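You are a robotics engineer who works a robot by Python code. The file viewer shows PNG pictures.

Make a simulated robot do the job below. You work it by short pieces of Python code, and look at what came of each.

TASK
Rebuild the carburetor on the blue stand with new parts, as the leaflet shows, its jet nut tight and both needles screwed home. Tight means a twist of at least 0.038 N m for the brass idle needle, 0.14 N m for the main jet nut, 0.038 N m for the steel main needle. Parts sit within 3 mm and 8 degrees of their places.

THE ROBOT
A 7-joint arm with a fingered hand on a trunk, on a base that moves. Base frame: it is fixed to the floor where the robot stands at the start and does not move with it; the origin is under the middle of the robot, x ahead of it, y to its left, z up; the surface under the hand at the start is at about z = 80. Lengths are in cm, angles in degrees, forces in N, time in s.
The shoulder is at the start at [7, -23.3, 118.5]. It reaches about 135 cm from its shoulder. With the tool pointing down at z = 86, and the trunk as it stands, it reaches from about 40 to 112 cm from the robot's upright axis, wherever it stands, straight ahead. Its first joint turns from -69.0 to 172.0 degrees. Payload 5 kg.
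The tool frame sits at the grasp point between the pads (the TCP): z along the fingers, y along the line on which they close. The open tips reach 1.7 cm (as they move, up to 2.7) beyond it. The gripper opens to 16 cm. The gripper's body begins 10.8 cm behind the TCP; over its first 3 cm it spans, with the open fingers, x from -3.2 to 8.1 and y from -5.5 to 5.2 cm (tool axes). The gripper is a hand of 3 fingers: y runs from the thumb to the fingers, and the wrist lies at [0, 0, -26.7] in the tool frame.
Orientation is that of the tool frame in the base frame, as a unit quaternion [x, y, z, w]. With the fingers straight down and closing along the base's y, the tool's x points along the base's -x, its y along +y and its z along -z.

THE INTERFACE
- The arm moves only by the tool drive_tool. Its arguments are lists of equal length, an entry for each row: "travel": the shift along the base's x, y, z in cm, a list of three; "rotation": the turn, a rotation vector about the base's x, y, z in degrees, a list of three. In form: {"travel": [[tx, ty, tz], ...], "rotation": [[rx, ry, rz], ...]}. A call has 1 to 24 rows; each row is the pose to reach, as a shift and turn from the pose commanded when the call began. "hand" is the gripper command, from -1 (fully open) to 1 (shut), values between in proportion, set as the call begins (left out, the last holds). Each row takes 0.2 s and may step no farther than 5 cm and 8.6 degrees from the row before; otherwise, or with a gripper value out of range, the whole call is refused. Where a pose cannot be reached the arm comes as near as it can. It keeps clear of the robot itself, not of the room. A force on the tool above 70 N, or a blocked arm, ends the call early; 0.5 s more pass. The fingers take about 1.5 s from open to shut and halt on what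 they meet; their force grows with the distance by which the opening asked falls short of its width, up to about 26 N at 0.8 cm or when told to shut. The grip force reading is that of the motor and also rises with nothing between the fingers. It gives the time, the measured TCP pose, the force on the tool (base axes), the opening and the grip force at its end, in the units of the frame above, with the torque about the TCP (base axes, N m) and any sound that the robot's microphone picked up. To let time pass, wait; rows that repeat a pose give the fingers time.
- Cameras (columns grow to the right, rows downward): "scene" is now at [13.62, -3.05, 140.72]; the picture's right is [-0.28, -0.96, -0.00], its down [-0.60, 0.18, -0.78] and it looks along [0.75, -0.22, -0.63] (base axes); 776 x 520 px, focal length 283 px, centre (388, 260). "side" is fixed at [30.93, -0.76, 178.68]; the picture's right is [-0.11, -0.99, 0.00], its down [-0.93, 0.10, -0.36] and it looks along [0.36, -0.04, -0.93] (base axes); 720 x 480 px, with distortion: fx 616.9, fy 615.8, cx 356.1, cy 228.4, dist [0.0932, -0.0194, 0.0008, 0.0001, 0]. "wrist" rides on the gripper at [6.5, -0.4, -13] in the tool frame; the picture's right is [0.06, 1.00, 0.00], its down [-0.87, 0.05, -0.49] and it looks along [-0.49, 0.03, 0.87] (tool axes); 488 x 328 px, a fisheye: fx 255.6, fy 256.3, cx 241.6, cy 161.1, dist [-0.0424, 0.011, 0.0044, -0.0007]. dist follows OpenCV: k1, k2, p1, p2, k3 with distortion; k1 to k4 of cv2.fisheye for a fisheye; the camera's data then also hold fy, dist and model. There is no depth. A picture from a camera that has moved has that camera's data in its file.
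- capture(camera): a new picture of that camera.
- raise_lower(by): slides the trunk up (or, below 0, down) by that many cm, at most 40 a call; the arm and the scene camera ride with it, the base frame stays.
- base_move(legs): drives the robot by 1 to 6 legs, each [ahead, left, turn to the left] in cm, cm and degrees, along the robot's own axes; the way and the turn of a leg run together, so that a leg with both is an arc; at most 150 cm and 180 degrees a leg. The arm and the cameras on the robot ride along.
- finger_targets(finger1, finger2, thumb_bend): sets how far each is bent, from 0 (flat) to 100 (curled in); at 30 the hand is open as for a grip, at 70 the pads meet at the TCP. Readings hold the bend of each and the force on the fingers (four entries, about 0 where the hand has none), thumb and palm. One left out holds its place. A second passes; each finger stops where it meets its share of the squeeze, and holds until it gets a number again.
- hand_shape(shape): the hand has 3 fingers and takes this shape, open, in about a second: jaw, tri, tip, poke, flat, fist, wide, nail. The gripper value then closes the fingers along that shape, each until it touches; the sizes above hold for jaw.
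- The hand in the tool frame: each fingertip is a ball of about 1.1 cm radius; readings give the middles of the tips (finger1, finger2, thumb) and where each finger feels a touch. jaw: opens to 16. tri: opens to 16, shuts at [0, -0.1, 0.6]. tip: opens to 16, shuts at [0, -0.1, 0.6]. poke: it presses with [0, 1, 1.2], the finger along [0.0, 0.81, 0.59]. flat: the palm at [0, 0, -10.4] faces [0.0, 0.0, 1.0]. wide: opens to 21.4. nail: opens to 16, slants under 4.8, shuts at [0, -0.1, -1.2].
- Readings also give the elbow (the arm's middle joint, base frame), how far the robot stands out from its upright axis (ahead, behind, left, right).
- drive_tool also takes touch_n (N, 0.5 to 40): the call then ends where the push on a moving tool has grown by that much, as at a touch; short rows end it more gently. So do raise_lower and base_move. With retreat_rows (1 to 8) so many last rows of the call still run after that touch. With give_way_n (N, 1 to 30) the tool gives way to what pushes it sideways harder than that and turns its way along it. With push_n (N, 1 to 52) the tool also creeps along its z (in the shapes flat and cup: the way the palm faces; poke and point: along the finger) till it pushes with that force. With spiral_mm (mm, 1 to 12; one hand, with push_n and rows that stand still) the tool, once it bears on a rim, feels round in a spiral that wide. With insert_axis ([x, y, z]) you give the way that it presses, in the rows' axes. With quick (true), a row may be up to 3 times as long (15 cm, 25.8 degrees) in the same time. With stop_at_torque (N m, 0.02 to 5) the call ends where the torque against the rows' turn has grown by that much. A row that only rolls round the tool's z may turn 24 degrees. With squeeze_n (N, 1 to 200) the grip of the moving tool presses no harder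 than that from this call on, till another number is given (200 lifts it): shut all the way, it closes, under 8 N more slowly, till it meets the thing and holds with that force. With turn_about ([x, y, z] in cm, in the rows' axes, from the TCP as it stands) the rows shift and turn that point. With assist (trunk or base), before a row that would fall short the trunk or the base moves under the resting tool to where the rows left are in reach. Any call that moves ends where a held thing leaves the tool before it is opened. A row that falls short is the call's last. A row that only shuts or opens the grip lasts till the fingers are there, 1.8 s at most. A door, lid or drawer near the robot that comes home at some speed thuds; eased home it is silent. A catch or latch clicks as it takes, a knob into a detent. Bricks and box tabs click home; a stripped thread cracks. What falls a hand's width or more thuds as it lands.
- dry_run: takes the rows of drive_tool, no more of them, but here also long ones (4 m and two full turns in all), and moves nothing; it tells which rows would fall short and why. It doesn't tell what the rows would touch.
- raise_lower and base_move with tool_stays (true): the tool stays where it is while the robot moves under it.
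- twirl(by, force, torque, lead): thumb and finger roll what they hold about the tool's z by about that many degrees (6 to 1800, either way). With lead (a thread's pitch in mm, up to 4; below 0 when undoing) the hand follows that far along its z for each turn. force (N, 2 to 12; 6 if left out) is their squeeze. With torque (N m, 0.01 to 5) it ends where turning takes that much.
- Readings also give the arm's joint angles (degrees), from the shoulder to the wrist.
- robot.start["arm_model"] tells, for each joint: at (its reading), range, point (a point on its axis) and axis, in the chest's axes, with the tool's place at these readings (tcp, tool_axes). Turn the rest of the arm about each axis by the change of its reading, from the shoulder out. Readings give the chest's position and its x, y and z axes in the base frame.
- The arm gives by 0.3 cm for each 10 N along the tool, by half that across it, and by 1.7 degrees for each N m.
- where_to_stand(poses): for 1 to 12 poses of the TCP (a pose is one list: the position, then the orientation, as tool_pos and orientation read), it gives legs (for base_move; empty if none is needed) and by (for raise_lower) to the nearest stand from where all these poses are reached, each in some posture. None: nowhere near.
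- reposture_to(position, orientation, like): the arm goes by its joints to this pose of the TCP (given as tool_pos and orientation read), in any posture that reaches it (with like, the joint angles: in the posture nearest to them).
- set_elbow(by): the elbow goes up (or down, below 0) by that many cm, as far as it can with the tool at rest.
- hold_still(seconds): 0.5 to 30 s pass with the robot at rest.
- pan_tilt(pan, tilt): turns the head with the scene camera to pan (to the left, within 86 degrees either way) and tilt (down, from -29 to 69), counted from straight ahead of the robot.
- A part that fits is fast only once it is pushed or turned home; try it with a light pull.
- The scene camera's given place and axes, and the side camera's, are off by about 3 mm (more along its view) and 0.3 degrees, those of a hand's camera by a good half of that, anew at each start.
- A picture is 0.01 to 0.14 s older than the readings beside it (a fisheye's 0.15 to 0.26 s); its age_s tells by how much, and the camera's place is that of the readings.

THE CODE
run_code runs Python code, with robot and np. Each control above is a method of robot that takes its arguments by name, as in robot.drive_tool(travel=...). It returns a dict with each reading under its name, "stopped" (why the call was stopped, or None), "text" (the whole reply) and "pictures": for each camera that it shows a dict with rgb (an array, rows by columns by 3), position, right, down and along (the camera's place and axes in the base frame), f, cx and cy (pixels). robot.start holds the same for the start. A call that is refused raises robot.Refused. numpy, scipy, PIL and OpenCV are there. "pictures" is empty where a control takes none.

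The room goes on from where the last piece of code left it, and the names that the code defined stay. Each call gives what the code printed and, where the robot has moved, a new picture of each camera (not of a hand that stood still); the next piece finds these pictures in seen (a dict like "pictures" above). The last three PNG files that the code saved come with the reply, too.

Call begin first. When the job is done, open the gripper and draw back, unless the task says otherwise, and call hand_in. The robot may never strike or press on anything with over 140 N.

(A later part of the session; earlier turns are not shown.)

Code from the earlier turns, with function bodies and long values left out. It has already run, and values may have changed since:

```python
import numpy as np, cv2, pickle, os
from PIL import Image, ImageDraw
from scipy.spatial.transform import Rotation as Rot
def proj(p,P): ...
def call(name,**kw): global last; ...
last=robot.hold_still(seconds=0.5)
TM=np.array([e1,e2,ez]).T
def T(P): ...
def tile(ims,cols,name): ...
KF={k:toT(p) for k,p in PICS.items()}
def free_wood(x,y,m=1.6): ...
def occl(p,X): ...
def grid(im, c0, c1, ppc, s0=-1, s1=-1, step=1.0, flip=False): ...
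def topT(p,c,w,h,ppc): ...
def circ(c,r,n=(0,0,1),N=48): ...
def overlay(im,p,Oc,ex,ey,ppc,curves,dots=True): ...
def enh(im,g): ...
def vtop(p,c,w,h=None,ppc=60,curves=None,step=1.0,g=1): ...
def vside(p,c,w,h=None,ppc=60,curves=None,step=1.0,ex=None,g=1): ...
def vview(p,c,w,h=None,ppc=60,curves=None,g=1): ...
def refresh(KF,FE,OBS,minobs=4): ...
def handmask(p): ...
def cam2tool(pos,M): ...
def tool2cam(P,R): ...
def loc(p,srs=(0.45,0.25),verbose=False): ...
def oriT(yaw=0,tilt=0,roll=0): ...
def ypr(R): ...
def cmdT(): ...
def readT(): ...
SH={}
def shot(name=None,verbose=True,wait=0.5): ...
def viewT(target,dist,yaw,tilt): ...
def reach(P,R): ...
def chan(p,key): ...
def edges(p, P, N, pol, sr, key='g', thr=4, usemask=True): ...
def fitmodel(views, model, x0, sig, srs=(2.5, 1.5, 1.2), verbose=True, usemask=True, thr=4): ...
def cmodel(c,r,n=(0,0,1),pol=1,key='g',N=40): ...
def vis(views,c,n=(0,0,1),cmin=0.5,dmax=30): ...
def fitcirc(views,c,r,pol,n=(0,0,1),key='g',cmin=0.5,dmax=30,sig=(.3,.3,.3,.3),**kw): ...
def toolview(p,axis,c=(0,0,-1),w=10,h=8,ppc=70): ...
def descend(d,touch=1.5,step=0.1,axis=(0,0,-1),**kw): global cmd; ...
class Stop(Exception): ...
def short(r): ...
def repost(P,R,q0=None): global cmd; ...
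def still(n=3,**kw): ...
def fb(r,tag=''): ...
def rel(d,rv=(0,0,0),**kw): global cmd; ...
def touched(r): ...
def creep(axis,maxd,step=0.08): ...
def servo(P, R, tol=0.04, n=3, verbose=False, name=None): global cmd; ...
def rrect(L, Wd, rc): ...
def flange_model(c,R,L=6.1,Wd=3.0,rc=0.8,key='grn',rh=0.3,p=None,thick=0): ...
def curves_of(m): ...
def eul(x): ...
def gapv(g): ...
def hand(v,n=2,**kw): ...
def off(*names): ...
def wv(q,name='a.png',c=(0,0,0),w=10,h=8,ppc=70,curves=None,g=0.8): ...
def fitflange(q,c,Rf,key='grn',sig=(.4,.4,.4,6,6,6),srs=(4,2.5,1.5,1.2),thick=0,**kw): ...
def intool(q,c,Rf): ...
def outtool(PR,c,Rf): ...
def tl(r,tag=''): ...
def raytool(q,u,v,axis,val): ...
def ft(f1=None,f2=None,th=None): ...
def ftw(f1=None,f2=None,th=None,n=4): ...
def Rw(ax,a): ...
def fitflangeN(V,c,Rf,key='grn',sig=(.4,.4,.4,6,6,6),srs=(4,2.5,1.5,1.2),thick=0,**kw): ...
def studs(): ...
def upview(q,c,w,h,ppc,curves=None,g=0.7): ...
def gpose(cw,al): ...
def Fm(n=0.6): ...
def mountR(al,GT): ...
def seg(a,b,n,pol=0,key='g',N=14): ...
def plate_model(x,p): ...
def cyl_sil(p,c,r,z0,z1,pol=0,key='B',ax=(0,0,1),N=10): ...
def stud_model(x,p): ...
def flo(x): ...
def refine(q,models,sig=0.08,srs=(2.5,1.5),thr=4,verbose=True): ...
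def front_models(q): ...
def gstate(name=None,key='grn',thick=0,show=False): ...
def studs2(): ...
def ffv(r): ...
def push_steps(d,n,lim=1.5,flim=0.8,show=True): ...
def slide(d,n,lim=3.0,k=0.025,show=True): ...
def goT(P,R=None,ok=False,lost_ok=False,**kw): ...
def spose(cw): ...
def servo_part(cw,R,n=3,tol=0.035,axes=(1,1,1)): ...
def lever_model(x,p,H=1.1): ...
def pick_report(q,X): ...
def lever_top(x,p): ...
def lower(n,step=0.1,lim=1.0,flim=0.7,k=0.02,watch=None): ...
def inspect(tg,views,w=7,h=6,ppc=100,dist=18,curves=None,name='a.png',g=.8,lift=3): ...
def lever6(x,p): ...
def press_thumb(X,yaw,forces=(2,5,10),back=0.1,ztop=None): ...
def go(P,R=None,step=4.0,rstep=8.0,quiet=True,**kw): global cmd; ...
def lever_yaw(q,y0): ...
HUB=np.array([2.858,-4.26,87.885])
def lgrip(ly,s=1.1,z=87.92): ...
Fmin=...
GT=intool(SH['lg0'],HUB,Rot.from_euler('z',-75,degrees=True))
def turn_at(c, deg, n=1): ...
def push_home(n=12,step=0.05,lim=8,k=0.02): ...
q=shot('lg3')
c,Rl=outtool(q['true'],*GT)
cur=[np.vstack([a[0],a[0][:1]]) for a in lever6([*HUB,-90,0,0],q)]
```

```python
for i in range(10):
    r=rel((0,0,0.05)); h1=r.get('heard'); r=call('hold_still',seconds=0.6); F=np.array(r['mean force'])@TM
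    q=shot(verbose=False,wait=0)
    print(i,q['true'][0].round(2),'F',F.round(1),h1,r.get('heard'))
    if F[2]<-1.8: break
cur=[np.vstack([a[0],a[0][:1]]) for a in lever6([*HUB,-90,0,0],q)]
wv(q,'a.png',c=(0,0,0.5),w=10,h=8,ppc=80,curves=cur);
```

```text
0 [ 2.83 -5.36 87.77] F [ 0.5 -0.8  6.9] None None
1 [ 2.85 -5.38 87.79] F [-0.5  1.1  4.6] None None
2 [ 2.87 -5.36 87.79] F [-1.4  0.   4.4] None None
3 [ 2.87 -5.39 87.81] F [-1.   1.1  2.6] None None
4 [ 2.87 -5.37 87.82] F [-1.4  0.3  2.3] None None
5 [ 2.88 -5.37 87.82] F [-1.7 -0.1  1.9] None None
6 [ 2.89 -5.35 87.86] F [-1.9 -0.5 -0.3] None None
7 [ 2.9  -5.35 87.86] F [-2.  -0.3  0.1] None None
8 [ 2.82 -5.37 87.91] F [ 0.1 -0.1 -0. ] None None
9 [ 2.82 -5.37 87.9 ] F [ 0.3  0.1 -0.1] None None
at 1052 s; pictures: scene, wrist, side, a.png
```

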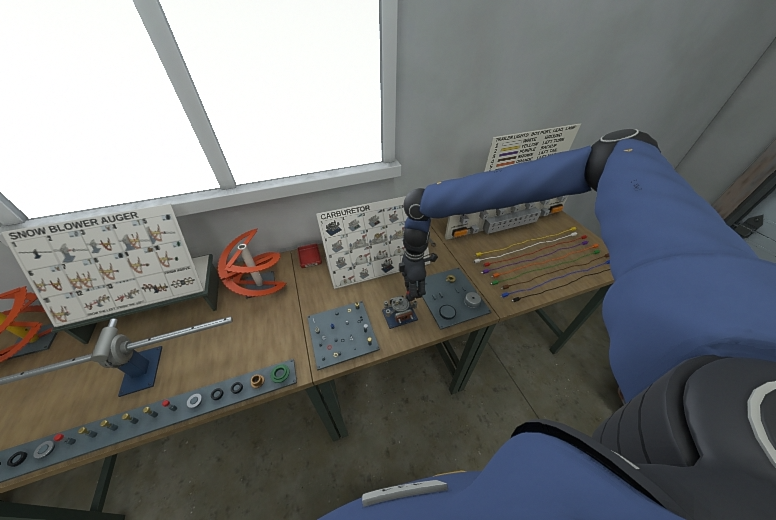

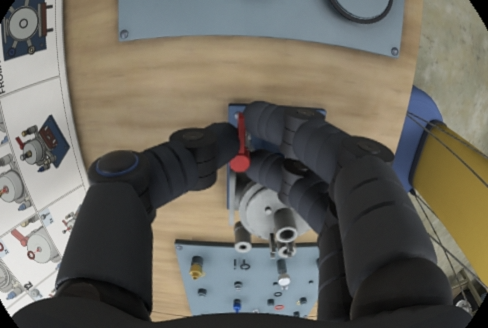

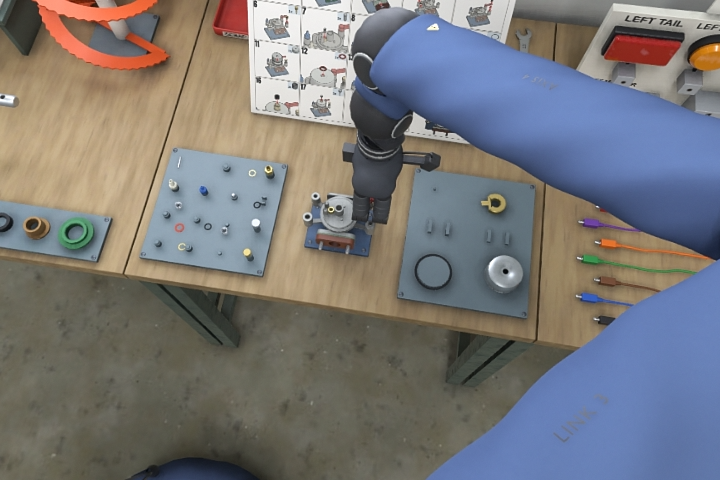

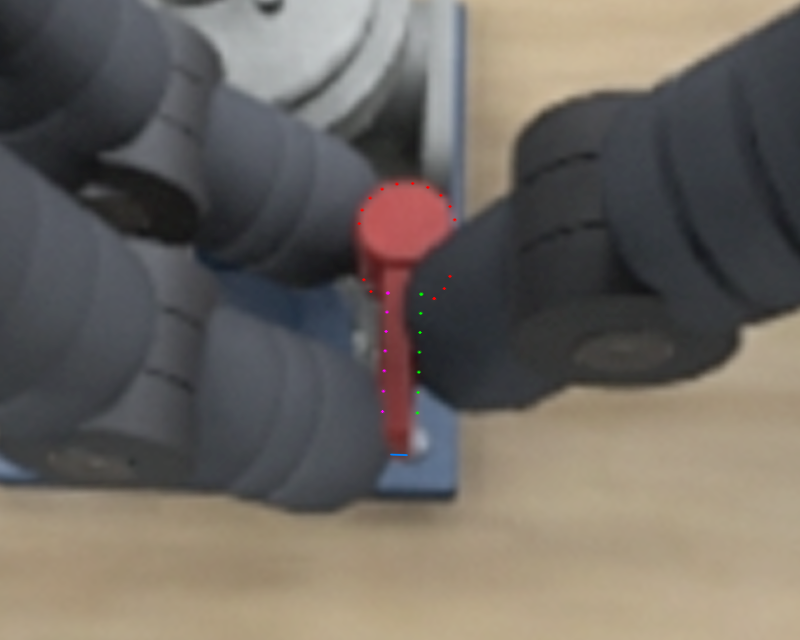

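```python
for i in range(6):
    r=rel((0.008,0.005,0.1)); h1=r.get('heard'); r=call('hold_still',seconds=0.5); F=np.array(r['mean force'])@TM
    q=shot(verbose=False,wait=0)
    print(i,q['true'][0].round(2),'F',F.round(1),h1,r.get('heard'))
    if F[2]<-1.8: break
if F[2]>-1.8:
    print(push_home(4,0.1,3)); print(push_home(14,0.05,7))
q=shot('lg4')
cur=[np.vstack([a[0],a[0][:1]]) for a in lever6([*HUB,-90,0,0],q)]
wv(q,'a.png',c=(0,0,0.5),w=10,h=8,ppc=80,curves=cur);
```

```text
0 [ 2.87 -5.34 88.1 ] F [ 0.1 -0.1 -0.2] None None
1 [ 2.88 -5.32 88.12] F [-1.  -0.3 -0.2] None None
2 [ 2.84 -5.32 88.3 ] F [ 0.   0.1 -0.4] None None
3 [ 2.86 -5.33 88.34] F [-0.6 -0.3  0.1] None None
4 [ 2.88 -5.34 88.5 ] F [-0.9 -0.3 -0.3] None None
5 [ 2.89 -5.34 88.5 ] F [-1.  -0.3 -0.1] None None
0 [ 2.82 -5.4  88.49] F [-1.2 -0.1  0.2] [ 7.3  9.9 16.8] None None
1 [ 2.8  -5.31 88.41] F [-0.6 -0.5  0.1] [ 7.4  9.6 16.9] None None
2 [ 2.82 -5.29 88.36] F [-1.1 -0.5  0.4] [ 7.3 10.2 16.5] None None
3 [ 2.76 -5.46 88.24] F [-0.5 -0.1  0.2] [ 7.4  9.8 16.7] None None
[]
0 [ 2.85 -5.42 88.2 ] F [-1.1 -0.3  0.2] [ 7.3 10.3 16.4] None None
1 [ 2.81 -5.39 88.15] F [ 0.5 -1.   0.2] [ 7.2  9.3 17.2] None None
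2 [ 2.8  -5.44 88.11] F [ 0.8 -0.3  0.6] [ 7.3  8.8 17.7] None None
3 [ 2.79 -5.46 88.11] F [2.2 0.8 0.8] [ 7.4  8.6 18.3] None None
4 [ 2.78 -5.37 88.01] F [ 0.2  0.2 -0.1] [ 7.2  9.7 17.1] None None
5 [ 2.84 -5.36 87.87] F [ 1.3 -0.3  0.3] [ 7.3  9.  17.7] None None
6 [ 2.86 -5.31 87.76] F [-0.3 -0.8  1.2] [ 7.3 10.8 17. ] None None
7 [ 2.86 -5.3  87.76] F [-0.5 -0.8  1.8] [ 7.2 10.9 17.1] None None
8 [ 2.87 -5.3  87.76] F [-0.9 -1.3  1.3] [ 7.3 10.9 17.1] None None
9 [ 2.84 -5.32 87.74] F [ 1.1 -0.3  3.4] [ 7.4 10.8 18.4] snap None
10 [ 2.86 -5.31 87.74] F [-1.1 -1.3  4.6] [ 8.  12.2 17.4] None None
11 [ 2.86 -5.32 87.72] F [-1.   0.5  6.3] [ 8.2 12.3 17.6] None None
12 [ 2.86 -5.32 87.72] F [-1.1  1.4  7. ] [ 8.2 12.3 17.5] None None
['snap']
loc [ 2.855 -5.356 87.789] ypr [88.76  0.11  0.13] n 33 sd [0.01  0.008 0.013] d [ 0.026 -0.011 -0.067]
at 1077 s; pictures: scene, wrist, side, a.png
```

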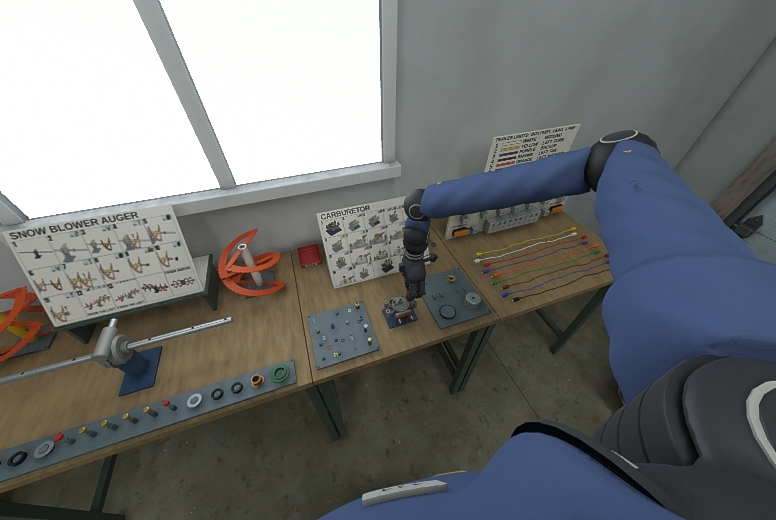

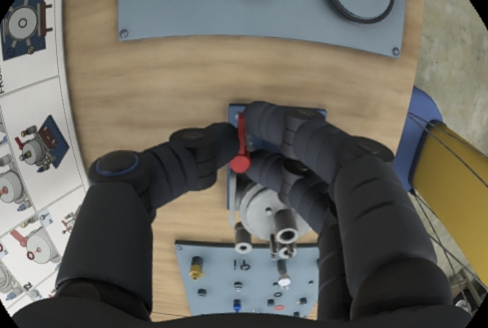

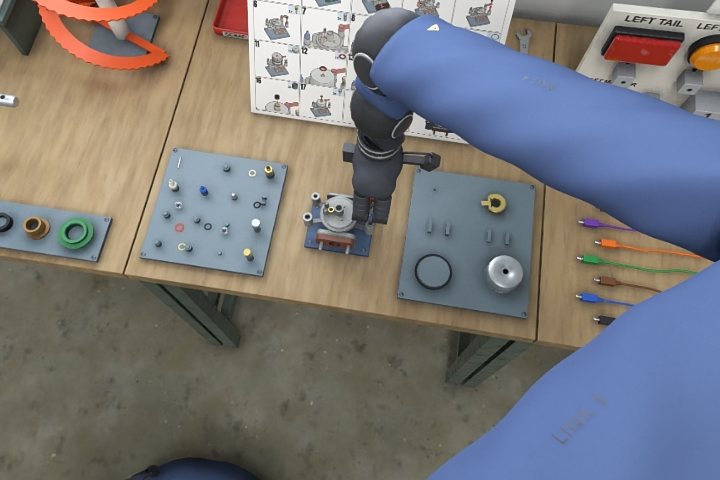

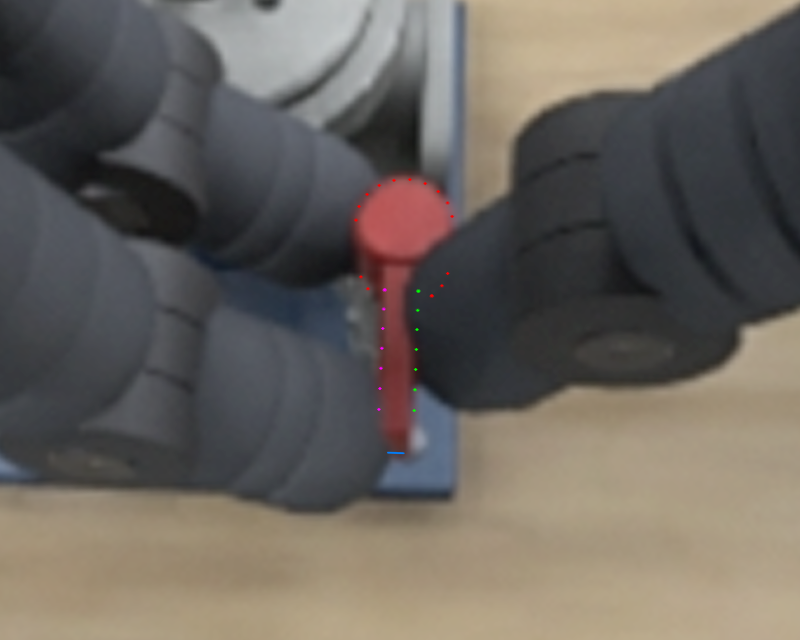

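```python
print(last['time'],last['finger_gap'],Fm())
r=rel((0,0,0.12)); print(Fm(),r.get('heard'))
r=hand(gapv(2.0),4); tl(r); print(r.get('heard'),Fm())
r=goT(cmdT()[0]+[0,0,2.5],step=0.5,lost_ok=True); print(r.get('heard'))
goT(cmdT()[0]+[0,0,2.5]); hand(gapv(8),4)
q=shot('lg5')
x=fitmodel([q],lever6,[*HUB,-90,0,0],[.05,.05,.1,8,3,3],(4,2.5,1.5))
cur=[np.vstack([a[0],a[0][:1]]) for a in lever6([*HUB,-90,0,0],q)]
tile([vview(q,HUB+[0,-1,0],7,7,90,cur,g=.8)],1,'a.png')
```

```text
1077.4 0.3 [-1.509  1.152  6.31 ]
[-1.044  1.082  5.24 ] None
 t 1082.0 z 87.91 gap 2.18 gf 0.1 ff [0.1, 4.5, 0.0] touch [None, [-2.37, 2.67, 0.73], None] 
None [ 1.015 -4.149  1.89 ]
None
loc [ 2.891 -5.495 92.615] ypr [88.7   0.05  0.09] n 52 sd [0.013 0.009 0.011] d [-0.019  0.039 -0.009]
  fit [  2.837  -4.259  87.85  -90.337   4.296   1.196] n 62 med 0.16
at 1087 s; pictures: scene, wrist, side, a.png
```

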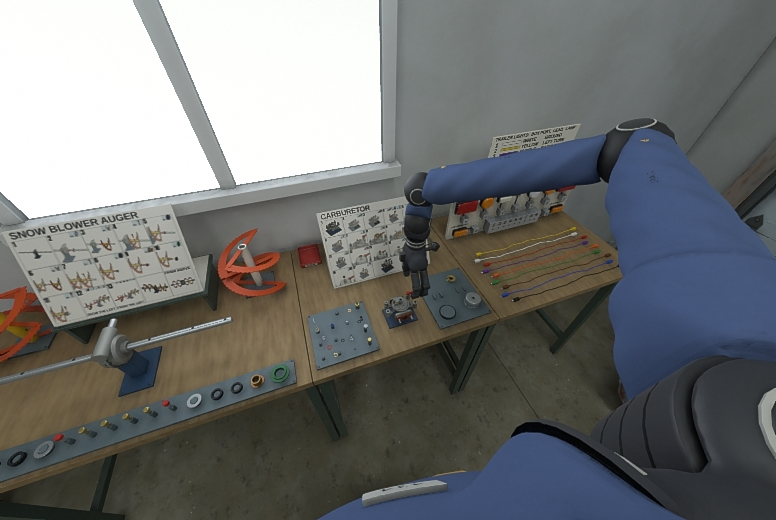

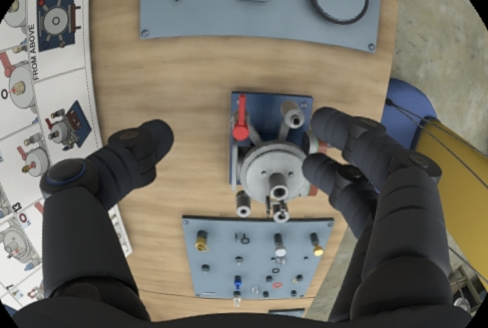

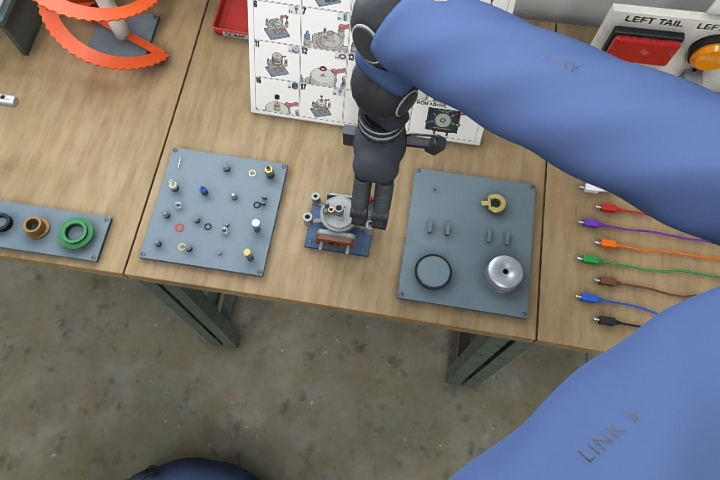

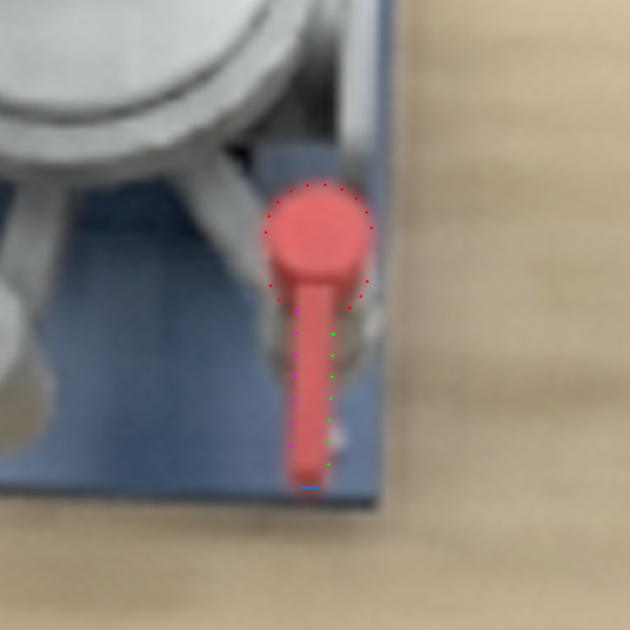

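```python
def best_views(c,n=4,lst=None,side=True):
    c=np.array(c,float); out=[]
    for k,p in KF.items():
        v=p['position']-c; d=np.linalg.norm(v)
        if -v@p['along']/d<0.75 or d>32: continue
        uv=proj(p,c)
        if not(15<uv[0]<473 and 15<uv[1]<313): continue
        if p.get('mask') is not None and p['mask'][int(uv[1]),int(uv[0])]: continue
        el=np.degrees(np.arcsin(v[2]/d)); out.append((k,round(d,1),round(el),round(np.degrees(np.arctan2(v[1],v[0])))))
    return sorted(out,key=lambda o:o[2])
for c in [(2.4,24.25,82.3),(2.4,29.5,82.4)]:
    print(best_views(c))
ims=[]
for c in [(2.4,24.25,82.2),(2.4,29.5,82.2)]:
    b=best_views(c)
    for k in b[:3]: ims.append(vside(KF[k[0]],c,3.2,4.4,90,step=0.5,g=0.8))
    ims.append(vtop(KF[b[-1][0]],c,3.2,4.4,90,step=0.5,g=0.8))
tile(ims,4,'a.png')
```

```text
[('A5', np.float64(23.0), 38, -171), ('A10', np.float64(22.8), 38, -96), ('A0', np.float64(25.7), 44, -156), ('A1', np.float64(24.7), 47, 172), ('A8', np.float64(25.2), 48, -97), ('A7', np.float64(22.5), 56, -133), ('A12', np.float64(21.6), 59, -10), ('A3', np.float64(20.6), 60, -131), ('A6', np.float64(20.8), 63, 144), ('A2', np.float64(19.2), 68, 160), ('A9', np.float64(19.8), 70, -107), ('A4', np.float64(21.2), 73, -154), ('A11', np.float64(18.8), 82, -43)]
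[('A10', np.float64(27.1), 31, -95), ('A5', np.float64(24.2), 36, -156), ('A0', np.float64(27.7), 40, -143), ('A8', np.float64(28.9), 40, -95), ('A1', np.float64(24.6), 47, -171), ('A7', np.float64(25.0), 48, -121), ('A12', np.float64(22.6), 55, -33), ('A9', np.float64(22.1), 57, -99), ('A4', np.float64(22.4), 65, -125), ('A2', np.float64(19.2), 67, -158), ('A6', np.float64(20.0), 68, 178), ('A11', np.float64(19.9), 68, -74)]
at 1087 s; pictures: a.png
```

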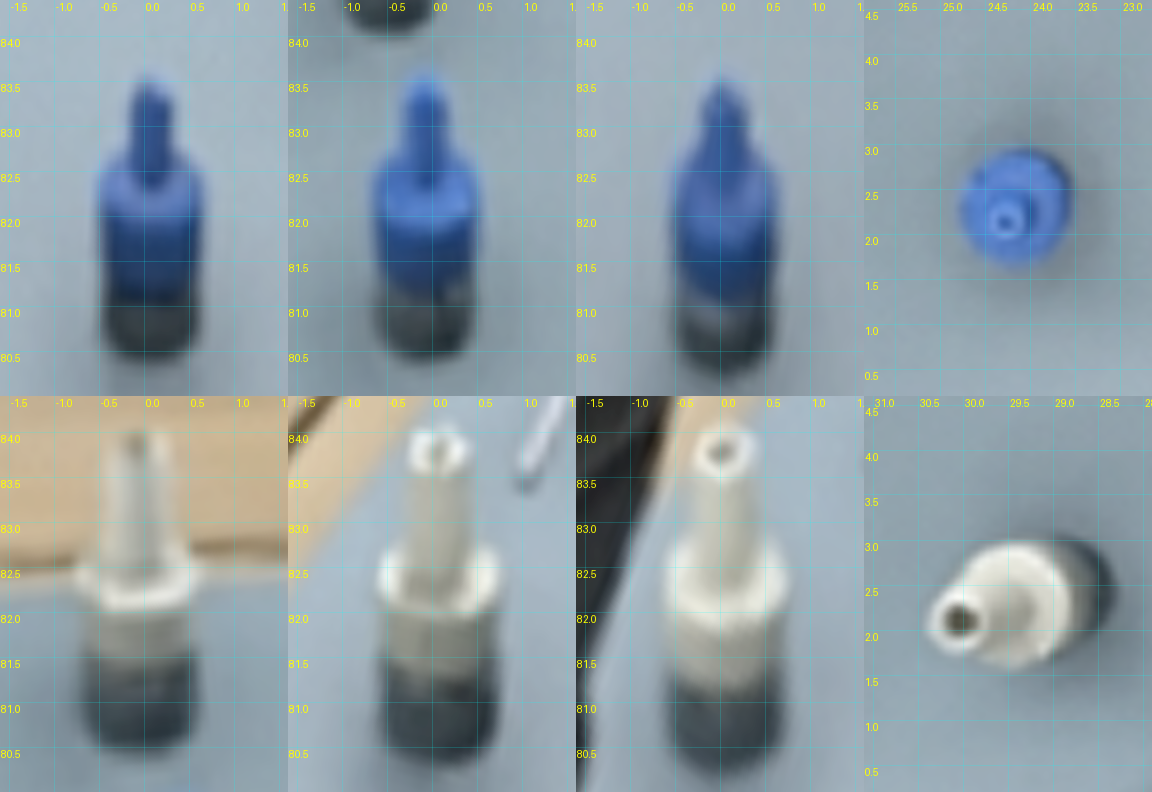

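```python
def vpix(q,c,w,h,ppc,u,v):
    c=np.array(c,float); d=c-q['position']; d/=np.linalg.norm(d)
    ex=-q['right']+d*(d@q['right']); ex/=np.linalg.norm(ex); ey=np.cross(d,ex)
    return c+(u-w*ppc/2)/ppc*ex+(v-h*ppc/2)/ppc*ey
def wpix(q,u,v,axis,val,c=(0,0,0.5),w=10,h=8,ppc=80):
    P,R=q['true']; X=vpix(q,P+R.apply(c),w,h,ppc,u,v); o=R.inv().apply(q['position']-P); d=R.inv().apply(X-P)-o
    return o+d*(val-o[axis])/d[axis]
q=SH['lg0']; print(q['tips'])
for nm,u,v,xv in [('th',622,348,1.2),('f1',85,460,2.6),('f2',115,205,-0.4)]:
    print(nm,[wpix(q,u,v,0,xv+e).round(2) for e in(-0.15,0,0.15)])
AVv=[KF[k] for k in KF if k[0]=='A']
def nip_model(x,p,key,pol):
    c=np.array([x[0],x[1],0]); return cyl_sil(p,c[:2] if False else np.array([x[0],x[1],0.]),x[2],x[3]-0.7,x[3]-0.05,pol=pol,key=key)
```

```text
[[ 1.49  0.94  0.63]
 [-1.52  1.4   0.57]
 [-0.01 -1.03  0.41]]
th [array([ 1.05, -2.43, -1.34]), array([ 1.2 , -2.37, -1.67]), array([ 1.35, -2.3 , -2.  ])]
f1 [array([ 2.45,  3.25, -0.75]), array([ 2.6 ,  3.11, -1.22]), array([ 2.75,  2.97, -1.69])]
f2 [array([-0.55,  3.35, -1.03]), array([-0.4 ,  3.27, -1.29]), array([-0.25,  3.19, -1.55])]
at 1087 s; pictures: none, as the robot has not moved
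```

```python
def part_model(c,prof,p,key,pol=0):
    # prof: list of (r,z0,z1) silhouettes, and ('c',r,z,pol,key) circles
    out=[]
    for e in prof:
        if e[0]=='c': out.append(cmodel(np.array([c[0],c[1],e[2]]),e[1],(0,0,1),e[3],e[4],24))
        else: out+=cyl_sil(p,[c[0],c[1],(e[1]+e[2])/2],e[0],(e[1]-e[2])/2,(e[2]-e[1])/2,pol,key)
    return out
Vb=[KF[k[0]] for k in best_views((2.4,24.25,82.3))]
xb=fitmodel(Vb,lambda x,p:part_model(x,[(x[2],81.6,82.25),('c',x[2],x[3],-1,'blu')],p,'blu',-1)[:2],[2.38,24.3,.58,82.3],[.3,.3,.2,.3])
xb2=fitmodel(Vb,lambda x,p:part_model(x,[(x[2],82.9,83.3)],p,'blu',-1),[2.38,24.3,.25],[.3,.3,.2])
Vw=[KF[k[0]] for k in best_views((2.4,29.5,82.3))]
xw=fitmodel(Vw,lambda x,p:part_model(x,[(x[2],81.75,82.35)],p,'yel',-1),[2.38,29.55,.68],[.3,.3,.2])
xw2=fitcirc(Vw,(2.38,29.55,83.78),0.17,1)
ims=[]
for c,x,V,z0,z1 in [((2.4,24.25,82.2),xb,Vb,81.55,82.35),((2.4,29.5,82.2),xw,Vw,81.65,82.45)]:
    cur=[circ([x[0],x[1],z],x[2],N=16) for z in (z0,z1)]
    for p in V[:2]+V[5:6]+V[-1:]: ims.append(vview(p,[x[0],x[1],82.2],3.2,4.4,90,cur,g=0.8))
tile(ims,4,'a.png')
```

```text
fit [ 2.312 24.153  0.565 82.3  ] n 260 med 0.23
  fit [ 2.315 24.185  0.27 ] n 182 med 0.32
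  fit [ 2.31  29.364  0.641] n 239 med 0.12
  fit [ 2.317 29.367 83.89   0.136] n 440 med 0.16
at 1087 s; pictures: a.png
```

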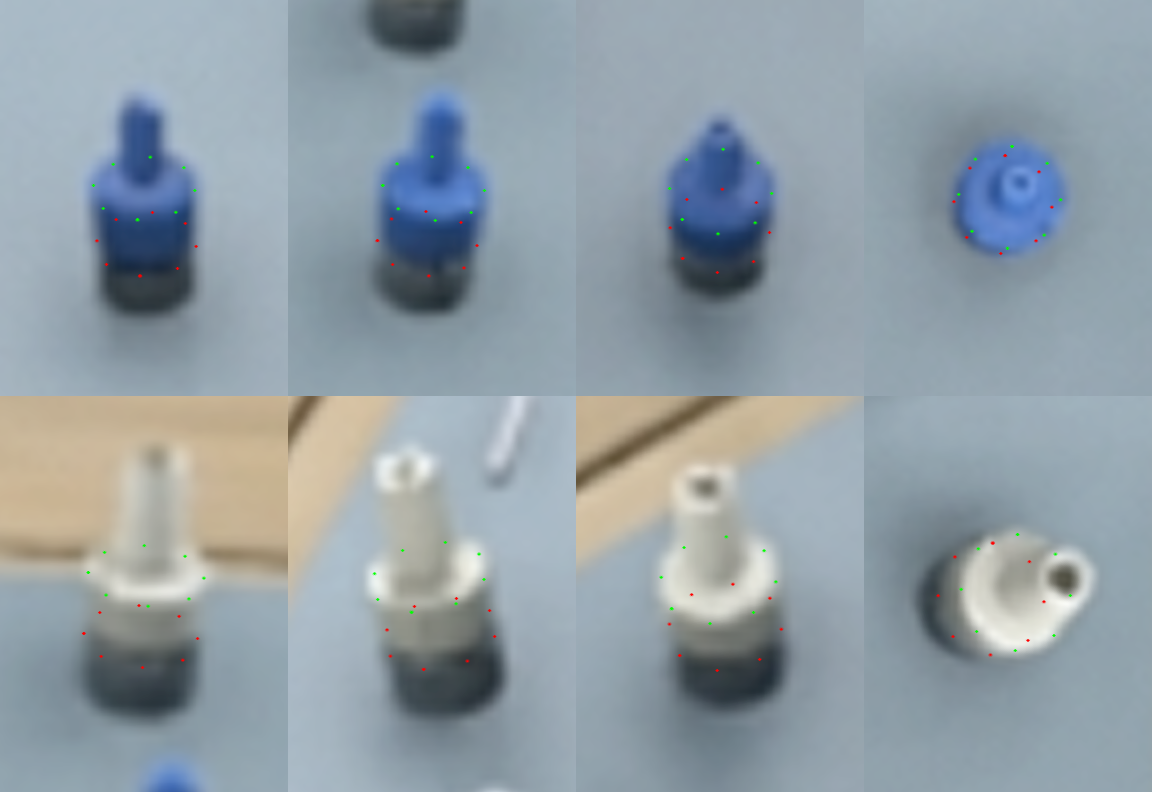

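```python
RTH,RFI=1.03,0.92
def oblique(r,side=-1):
    D=RTH+RFI+2*r; dy=np.sqrt(D*D-1.5**2); fr=(RTH+r)/D
    yt=-0.05-dy/2; return np.array([side*1.5*fr,yt+dy*fr,0.55]),dy
def hop(P,R,zc=94,**kw):
    P=np.array(P,float); p0=cmdT()[0]
    if p0[2]<zc: goT(np.r_[p0[:2],zc],**kw)
    goT(np.r_[P[:2],max(zc,P[2])],R,**kw); goT(P,R,**kw)
def balls(q,tips=None):
    P,R=q['true']; tips=q['tips'] if tips is None else tips
    out=[]
    for t,r in zip(tips,(RFI,RFI,RTH)):
        X=P+R.apply(t); v=X-q['position']; out.append(circ(X,r,v/np.linalg.norm(v),N=32))
    return out
BL=np.array([2.313,24.16,82.05]); g,dy=oblique(0.565); print(g,dy)
hand(gapv(dy-2.2+1.0),3,squeeze_n=4)
R=oriT(0,0); P=BL-R.apply(g); print(reach(P,R))
hop(P+[0,0,4],R); q=servo(P+[0,0,2.6],R,n=2,tol=0.05); print(q['nf'],q['true'][0]-P,last['fingertips'])
wv(q,'a.png',c=(0,0,2),w=10,h=8,ppc=80,curves=[circ([*BL[:2],z],.565,N=24) for z in(81.7,82.4)]+balls(q));
```

```text
[-0.777 -0.002  0.55 ] 2.690055761503839
(array([  79.,   22., -110.,   96.,  -67.,  -12.,   73.]), np.True_, np.float64(16.8))
22 [0.014 0.008 2.597] [[1.54, 1.84, 0.59], [-1.52, 1.82, 0.74], [0.0, -1.9, 0.46]]
at 1096 s; pictures: scene, wrist, side, a.png
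```

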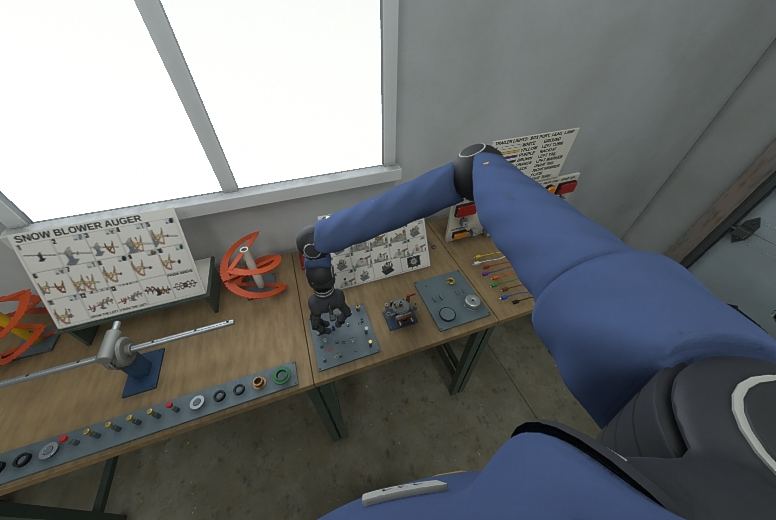

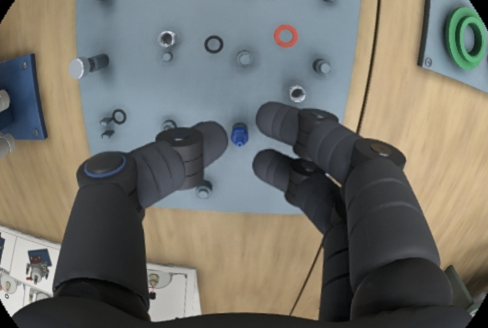

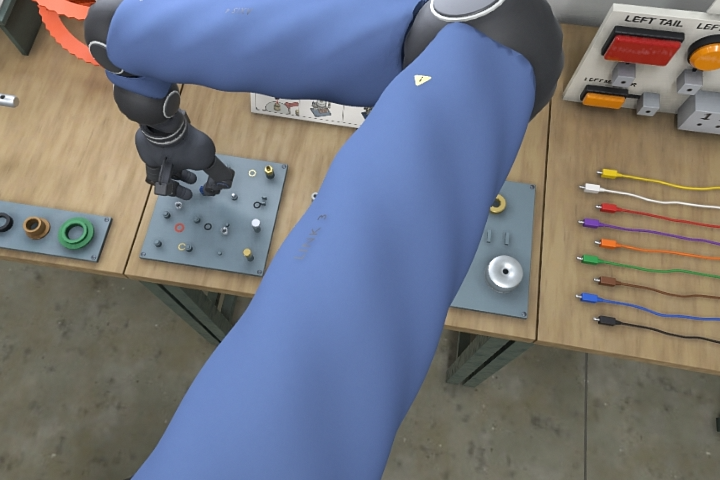

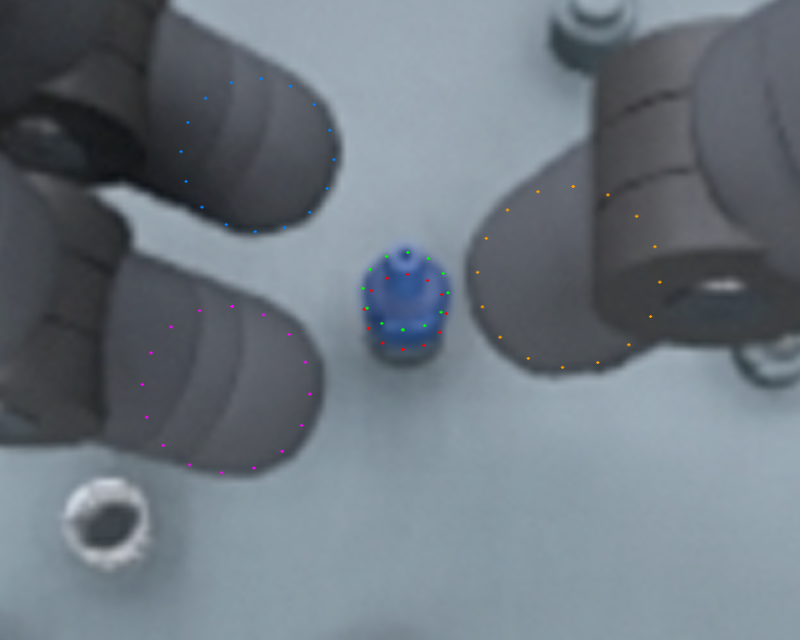

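```python
items={'fneedle':(2.3,18.9),'jet':(7.5,13.8),'sneedle':(-2.93,13.75),'bneedle':(-8.16,13.8),'spr1':(-0.8,27.9),'spr2':(-4.3,18.9),'cradle':(2.3,13.7),
 'p1':(-8.1,18.9),'p2':(-2.9,18.9),'p3':(7.5,18.9),'p4':(-8.1,24.2),'p5':(-2.9,24.2),'p6':(7.5,24.2),'p7':(-8.1,29.4),'p8':(-2.9,29.4),'p9':(7.5,29.4)}
ims=[]
for k,(x,y) in items.items():
    c=(x,y,82.3); b=best_views(c); im=vside(KF[b[0][0]],c,3,4.6,62,step=0.5,g=0.8); im=Image.fromarray(im); ImageDraw.Draw(im).text((60,15),f'{k} {b[0][2]} {b[0][3]}',fill=(255,0,0)); ims.append(np.array(im))
tile(ims,6,'a.png')
p=KF['A2']; 
im=vtop(KF['A4'],(-0.3,21.6,80.82),21,21,52,step=1,g=0.8); Image.fromarray(im).save('b.png')
```

```text
at 1096 s; pictures: a.png, b.png
```

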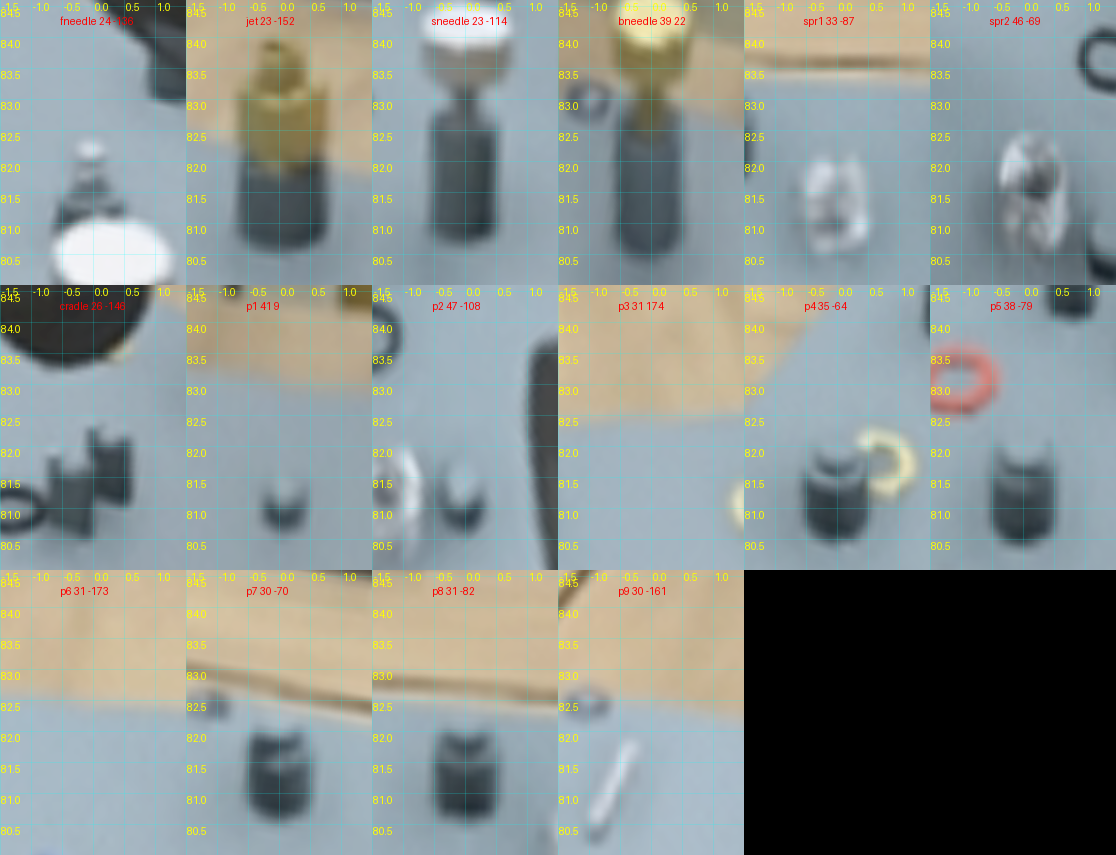

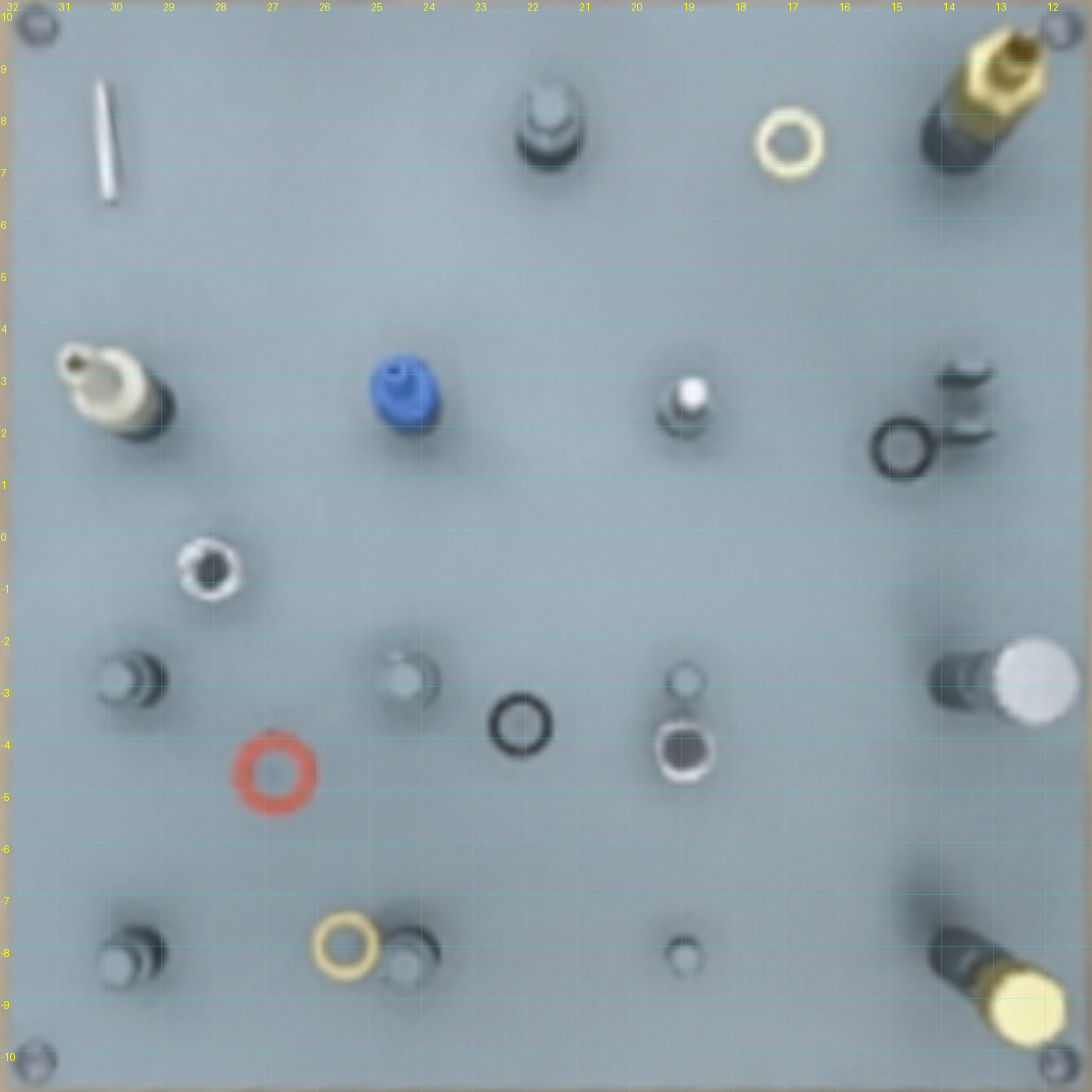

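```python
OB={'fneedle':(2.313,18.93,.45,82.3),'jet':(7.5,13.75,.8,83.9),'sneedle':(-2.9,13.75,.72,84.3),'bneedle':(-8.1,13.75,.65,84.35),
'spr1':(-.8,27.85,.53,81.95),'spr2':(-4.25,18.95,.53,82.05),'cradle1':(1.8,13.7,.45,82.1),'cradle2':(2.85,13.7,.45,82.1),'p1':(-8.1,18.95,.35,81.35),'p2':(-2.9,18.95,.35,81.35),
'p3':(7.5,21.55,.52,82.2),'p4':(-8.1,24.16,.52,82.2),'p5':(-2.9,24.16,.52,82.2),'p7':(-8.1,29.37,.52,82.2),'p8':(-2.9,29.37,.52,82.2),
'blue':(2.313,24.16,.57,82.4),'blueb':(2.313,24.16,.27,83.5),'white':(2.313,29.365,.66,82.5),'whiteb':(2.313,29.365,.38,83.9),
'rim':(-.326,-.039,3.1,87.17),'plate':(-.326,-.039,2.57,87.42),'col':(-.326,-.039,.71,89.53),'seat':(-.33,1.25,.52,88.37),'post1':(-1.05,2.2,.42,89.65),'post2':(.4,2.2,.42,89.65),
'FL':(2.29,4.36,.68,86.76),'NL':(-1.524,4.96,.78,86.76),'NR':(-1.34,-5.25,.79,86.85),'NRs':(-1.34,-5.25,.36,87.5),'FR':(2.86,-4.25,.68,87.89),
'lev1':(2.86,-5.2,.25,87.75),'lev2':(2.86,-5.8,.25,87.75),'lev3':(2.86,-6.3,.25,87.75),'lev4':(2.86,-6.8,.25,87.75)}
for i,y in enumerate(np.arange(-2.5,2.6,1.0)): OB[f'spacer{i}']=(-4.2,y,.6,86.45); OB[f'farfl{i}']=(3.2,y,.4,86.45)
def handpts(tips,shape='tip'):
    out=[]
    for t,sg,r in zip(tips,(1,1,-1),(.97,.97,1.08)):
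        t=np.array(t,float)
        j=t+([0,1.8*sg,-2.0] if shape=='tip' else [0,2.25*sg,-0.55]); k=t+([0,4.3*sg,-6] if shape=='tip' else [0,3.8*sg,-4.8])
        for a in np.linspace(0,1,8): out.append(np.r_[t+(j-t)*a,r+(1.2-r)*a**3])
        for a in np.linspace(0,1,8)[1:]: out.append(np.r_[j+(k-j)*a,1.25])
    return np.array(out)
def clear(P,R,tips,shape='tip',skip=(),n=3):
    H=handpts(tips,shape); X=np.array(P)+R.apply(H[:,:3]); res=[]
    for k,(x,y,r,top) in OB.items():
        if any(k.startswith(s) for s in skip): continue
        dh=np.maximum(np.hypot(X[:,0]-x,X[:,1]-y)-r,0); dz=np.maximum(X[:,2]-top,0); d=np.hypot(dh,dz)-H[:,3]
        res.append((round(float(d.min()),2),k,'f1 f2 th'.split()[int(d.argmin())//15]))
    return sorted(res)[:n]
def tipsg(gap,shape='tip'):
    y=gap/2+1.1; z=(0.6,0.5) if shape=='tip' else (-1.2,-1.32); return [[1.5,y,z[0]],[-1.5,y,z[0]],[0,-y-0.1,z[1]]]
for yw in(-90,-60,0,45,90):
    R=oriT(yw); print(yw,clear(BL-R.apply(g),R,tipsg(1.5),skip=('blue',)))
FLc=np.array([2.29,4.36,87.2])
for yw in(-110,-95,-80,-60,-30,0,30,60,90,120,150,180,210):
    R=oriT(yw); print('FL',yw,clear(FLc-R.apply(g),R,tipsg(1.5),skip=('FL',)))
R=oriT(45); P=BL-R.apply(g); goT(P+[0,0,3],R); q=servo(P+[0,0,1.8],R,n=2,tol=0.05)
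h=creep((0,0,-1),1.6,0.2); tl(last)
if not h:
    q=servo(P,R,n=3,tol=0.04); print(q['true'][0]-P,q['nf'])
    r=hand(1,8,squeeze_n=4); tl(r); print(Fm(),last['fingertips'])
q=shot('b0'); wv(q,'a.png',c=(-.7,0,.5),w=8,h=7,ppc=100,curves=[circ([*BL[:2],z],.565,N=24) for z in(81.7,82.4)]+[circ([*BL[:2],83.45],.2,N=16)]);
```

```text
-90 [(0.96, 'p5', 'th'), (1.43, 'p3', 'f2'), (1.48, 'spr1', 'th')]
-60 [(0.61, 'white', 'f1'), (0.86, 'whiteb', 'f1'), (1.04, 'p5', 'th')]
0 [(-0.03, 'whiteb', 'f2'), (0.23, 'spr1', 'f1'), (0.63, 'white', 'f2')]
45 [(0.42, 'p5', 'f1'), (0.83, 'spr1', 'f2'), (1.38, 'whiteb', 'f2')]
90 [(0.96, 'p5', 'f2'), (1.4, 'p3', 'th'), (1.63, 'spr1', 'f2')]
FL -110 [(-0.16, 'farfl5', 'f2'), (0.47, 'farfl4', 'f2'), (0.53, 'NL', 'th')]
FL -95 [(0.14, 'NL', 'th'), (0.18, 'farfl5', 'f2'), (0.93, 'farfl4', 'f2')]
FL -80 [(-0.01, 'NL', 'th'), (0.6, 'farfl5', 'f2'), (0.65, 'rim', 'th')]
FL -60 [(-0.66, 'post1', 'th'), (-0.13, 'rim', 'th'), (0.19, 'post2', 'th')]
FL -30 [(-1.1, 'post2', 'th'), (-0.91, 'rim', 'th'), (-0.73, 'seat', 'th')]
FL 0 [(-1.0, 'rim', 'th'), (-0.77, 'plate', 'th'), (-0.39, 'post2', 'th')]
FL 30 [(-0.55, 'NL', 'f1'), (-0.45, 'rim', 'th'), (-0.24, 'farfl5', 'th')]
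FL 60 [(-0.71, 'rim', 'f1'), (-0.28, 'farfl5', 'th'), (-0.18, 'plate', 'f1')]
FL 90 [(-1.2, 'post1', 'f1'), (-0.97, 'plate', 'f1'), (-0.97, 'post2', 'f1')]
FL 120 [(-1.07, 'col', 'f1'), (-0.97, 'rim', 'f1'), (-0.95, 'plate', 'f1')]
FL 150 [(-1.05, 'post2', 'f2'), (-0.74, 'rim', 'f2'), (-0.65, 'seat', 'f2')]
FL 180 [(-0.9, 'rim', 'f2'), (-0.61, 'plate', 'f2'), (-0.22, 'post2', 'f2')]
FL 210 [(-0.27, 'rim', 'f2'), (-0.24, 'farfl5', 'f2'), (0.01, 'farfl4', 'f2')]
 t 1103.8 z 82.81 gap 1.43 gf 0.0 ff [0.0, 1.4, 1.6] touch [None, [-1.71, 1.55, 1.85], [-0.21, -2.19, 1.94]] 
loc [ 1.726 23.606 82.81 ] ypr [44.94 -0.1   0.17] n 18 sd [0.007 0.006 0.009] d [-0.034 -0.017  0.041]
at 1104 s; pictures: scene, wrist, side, a.png
```

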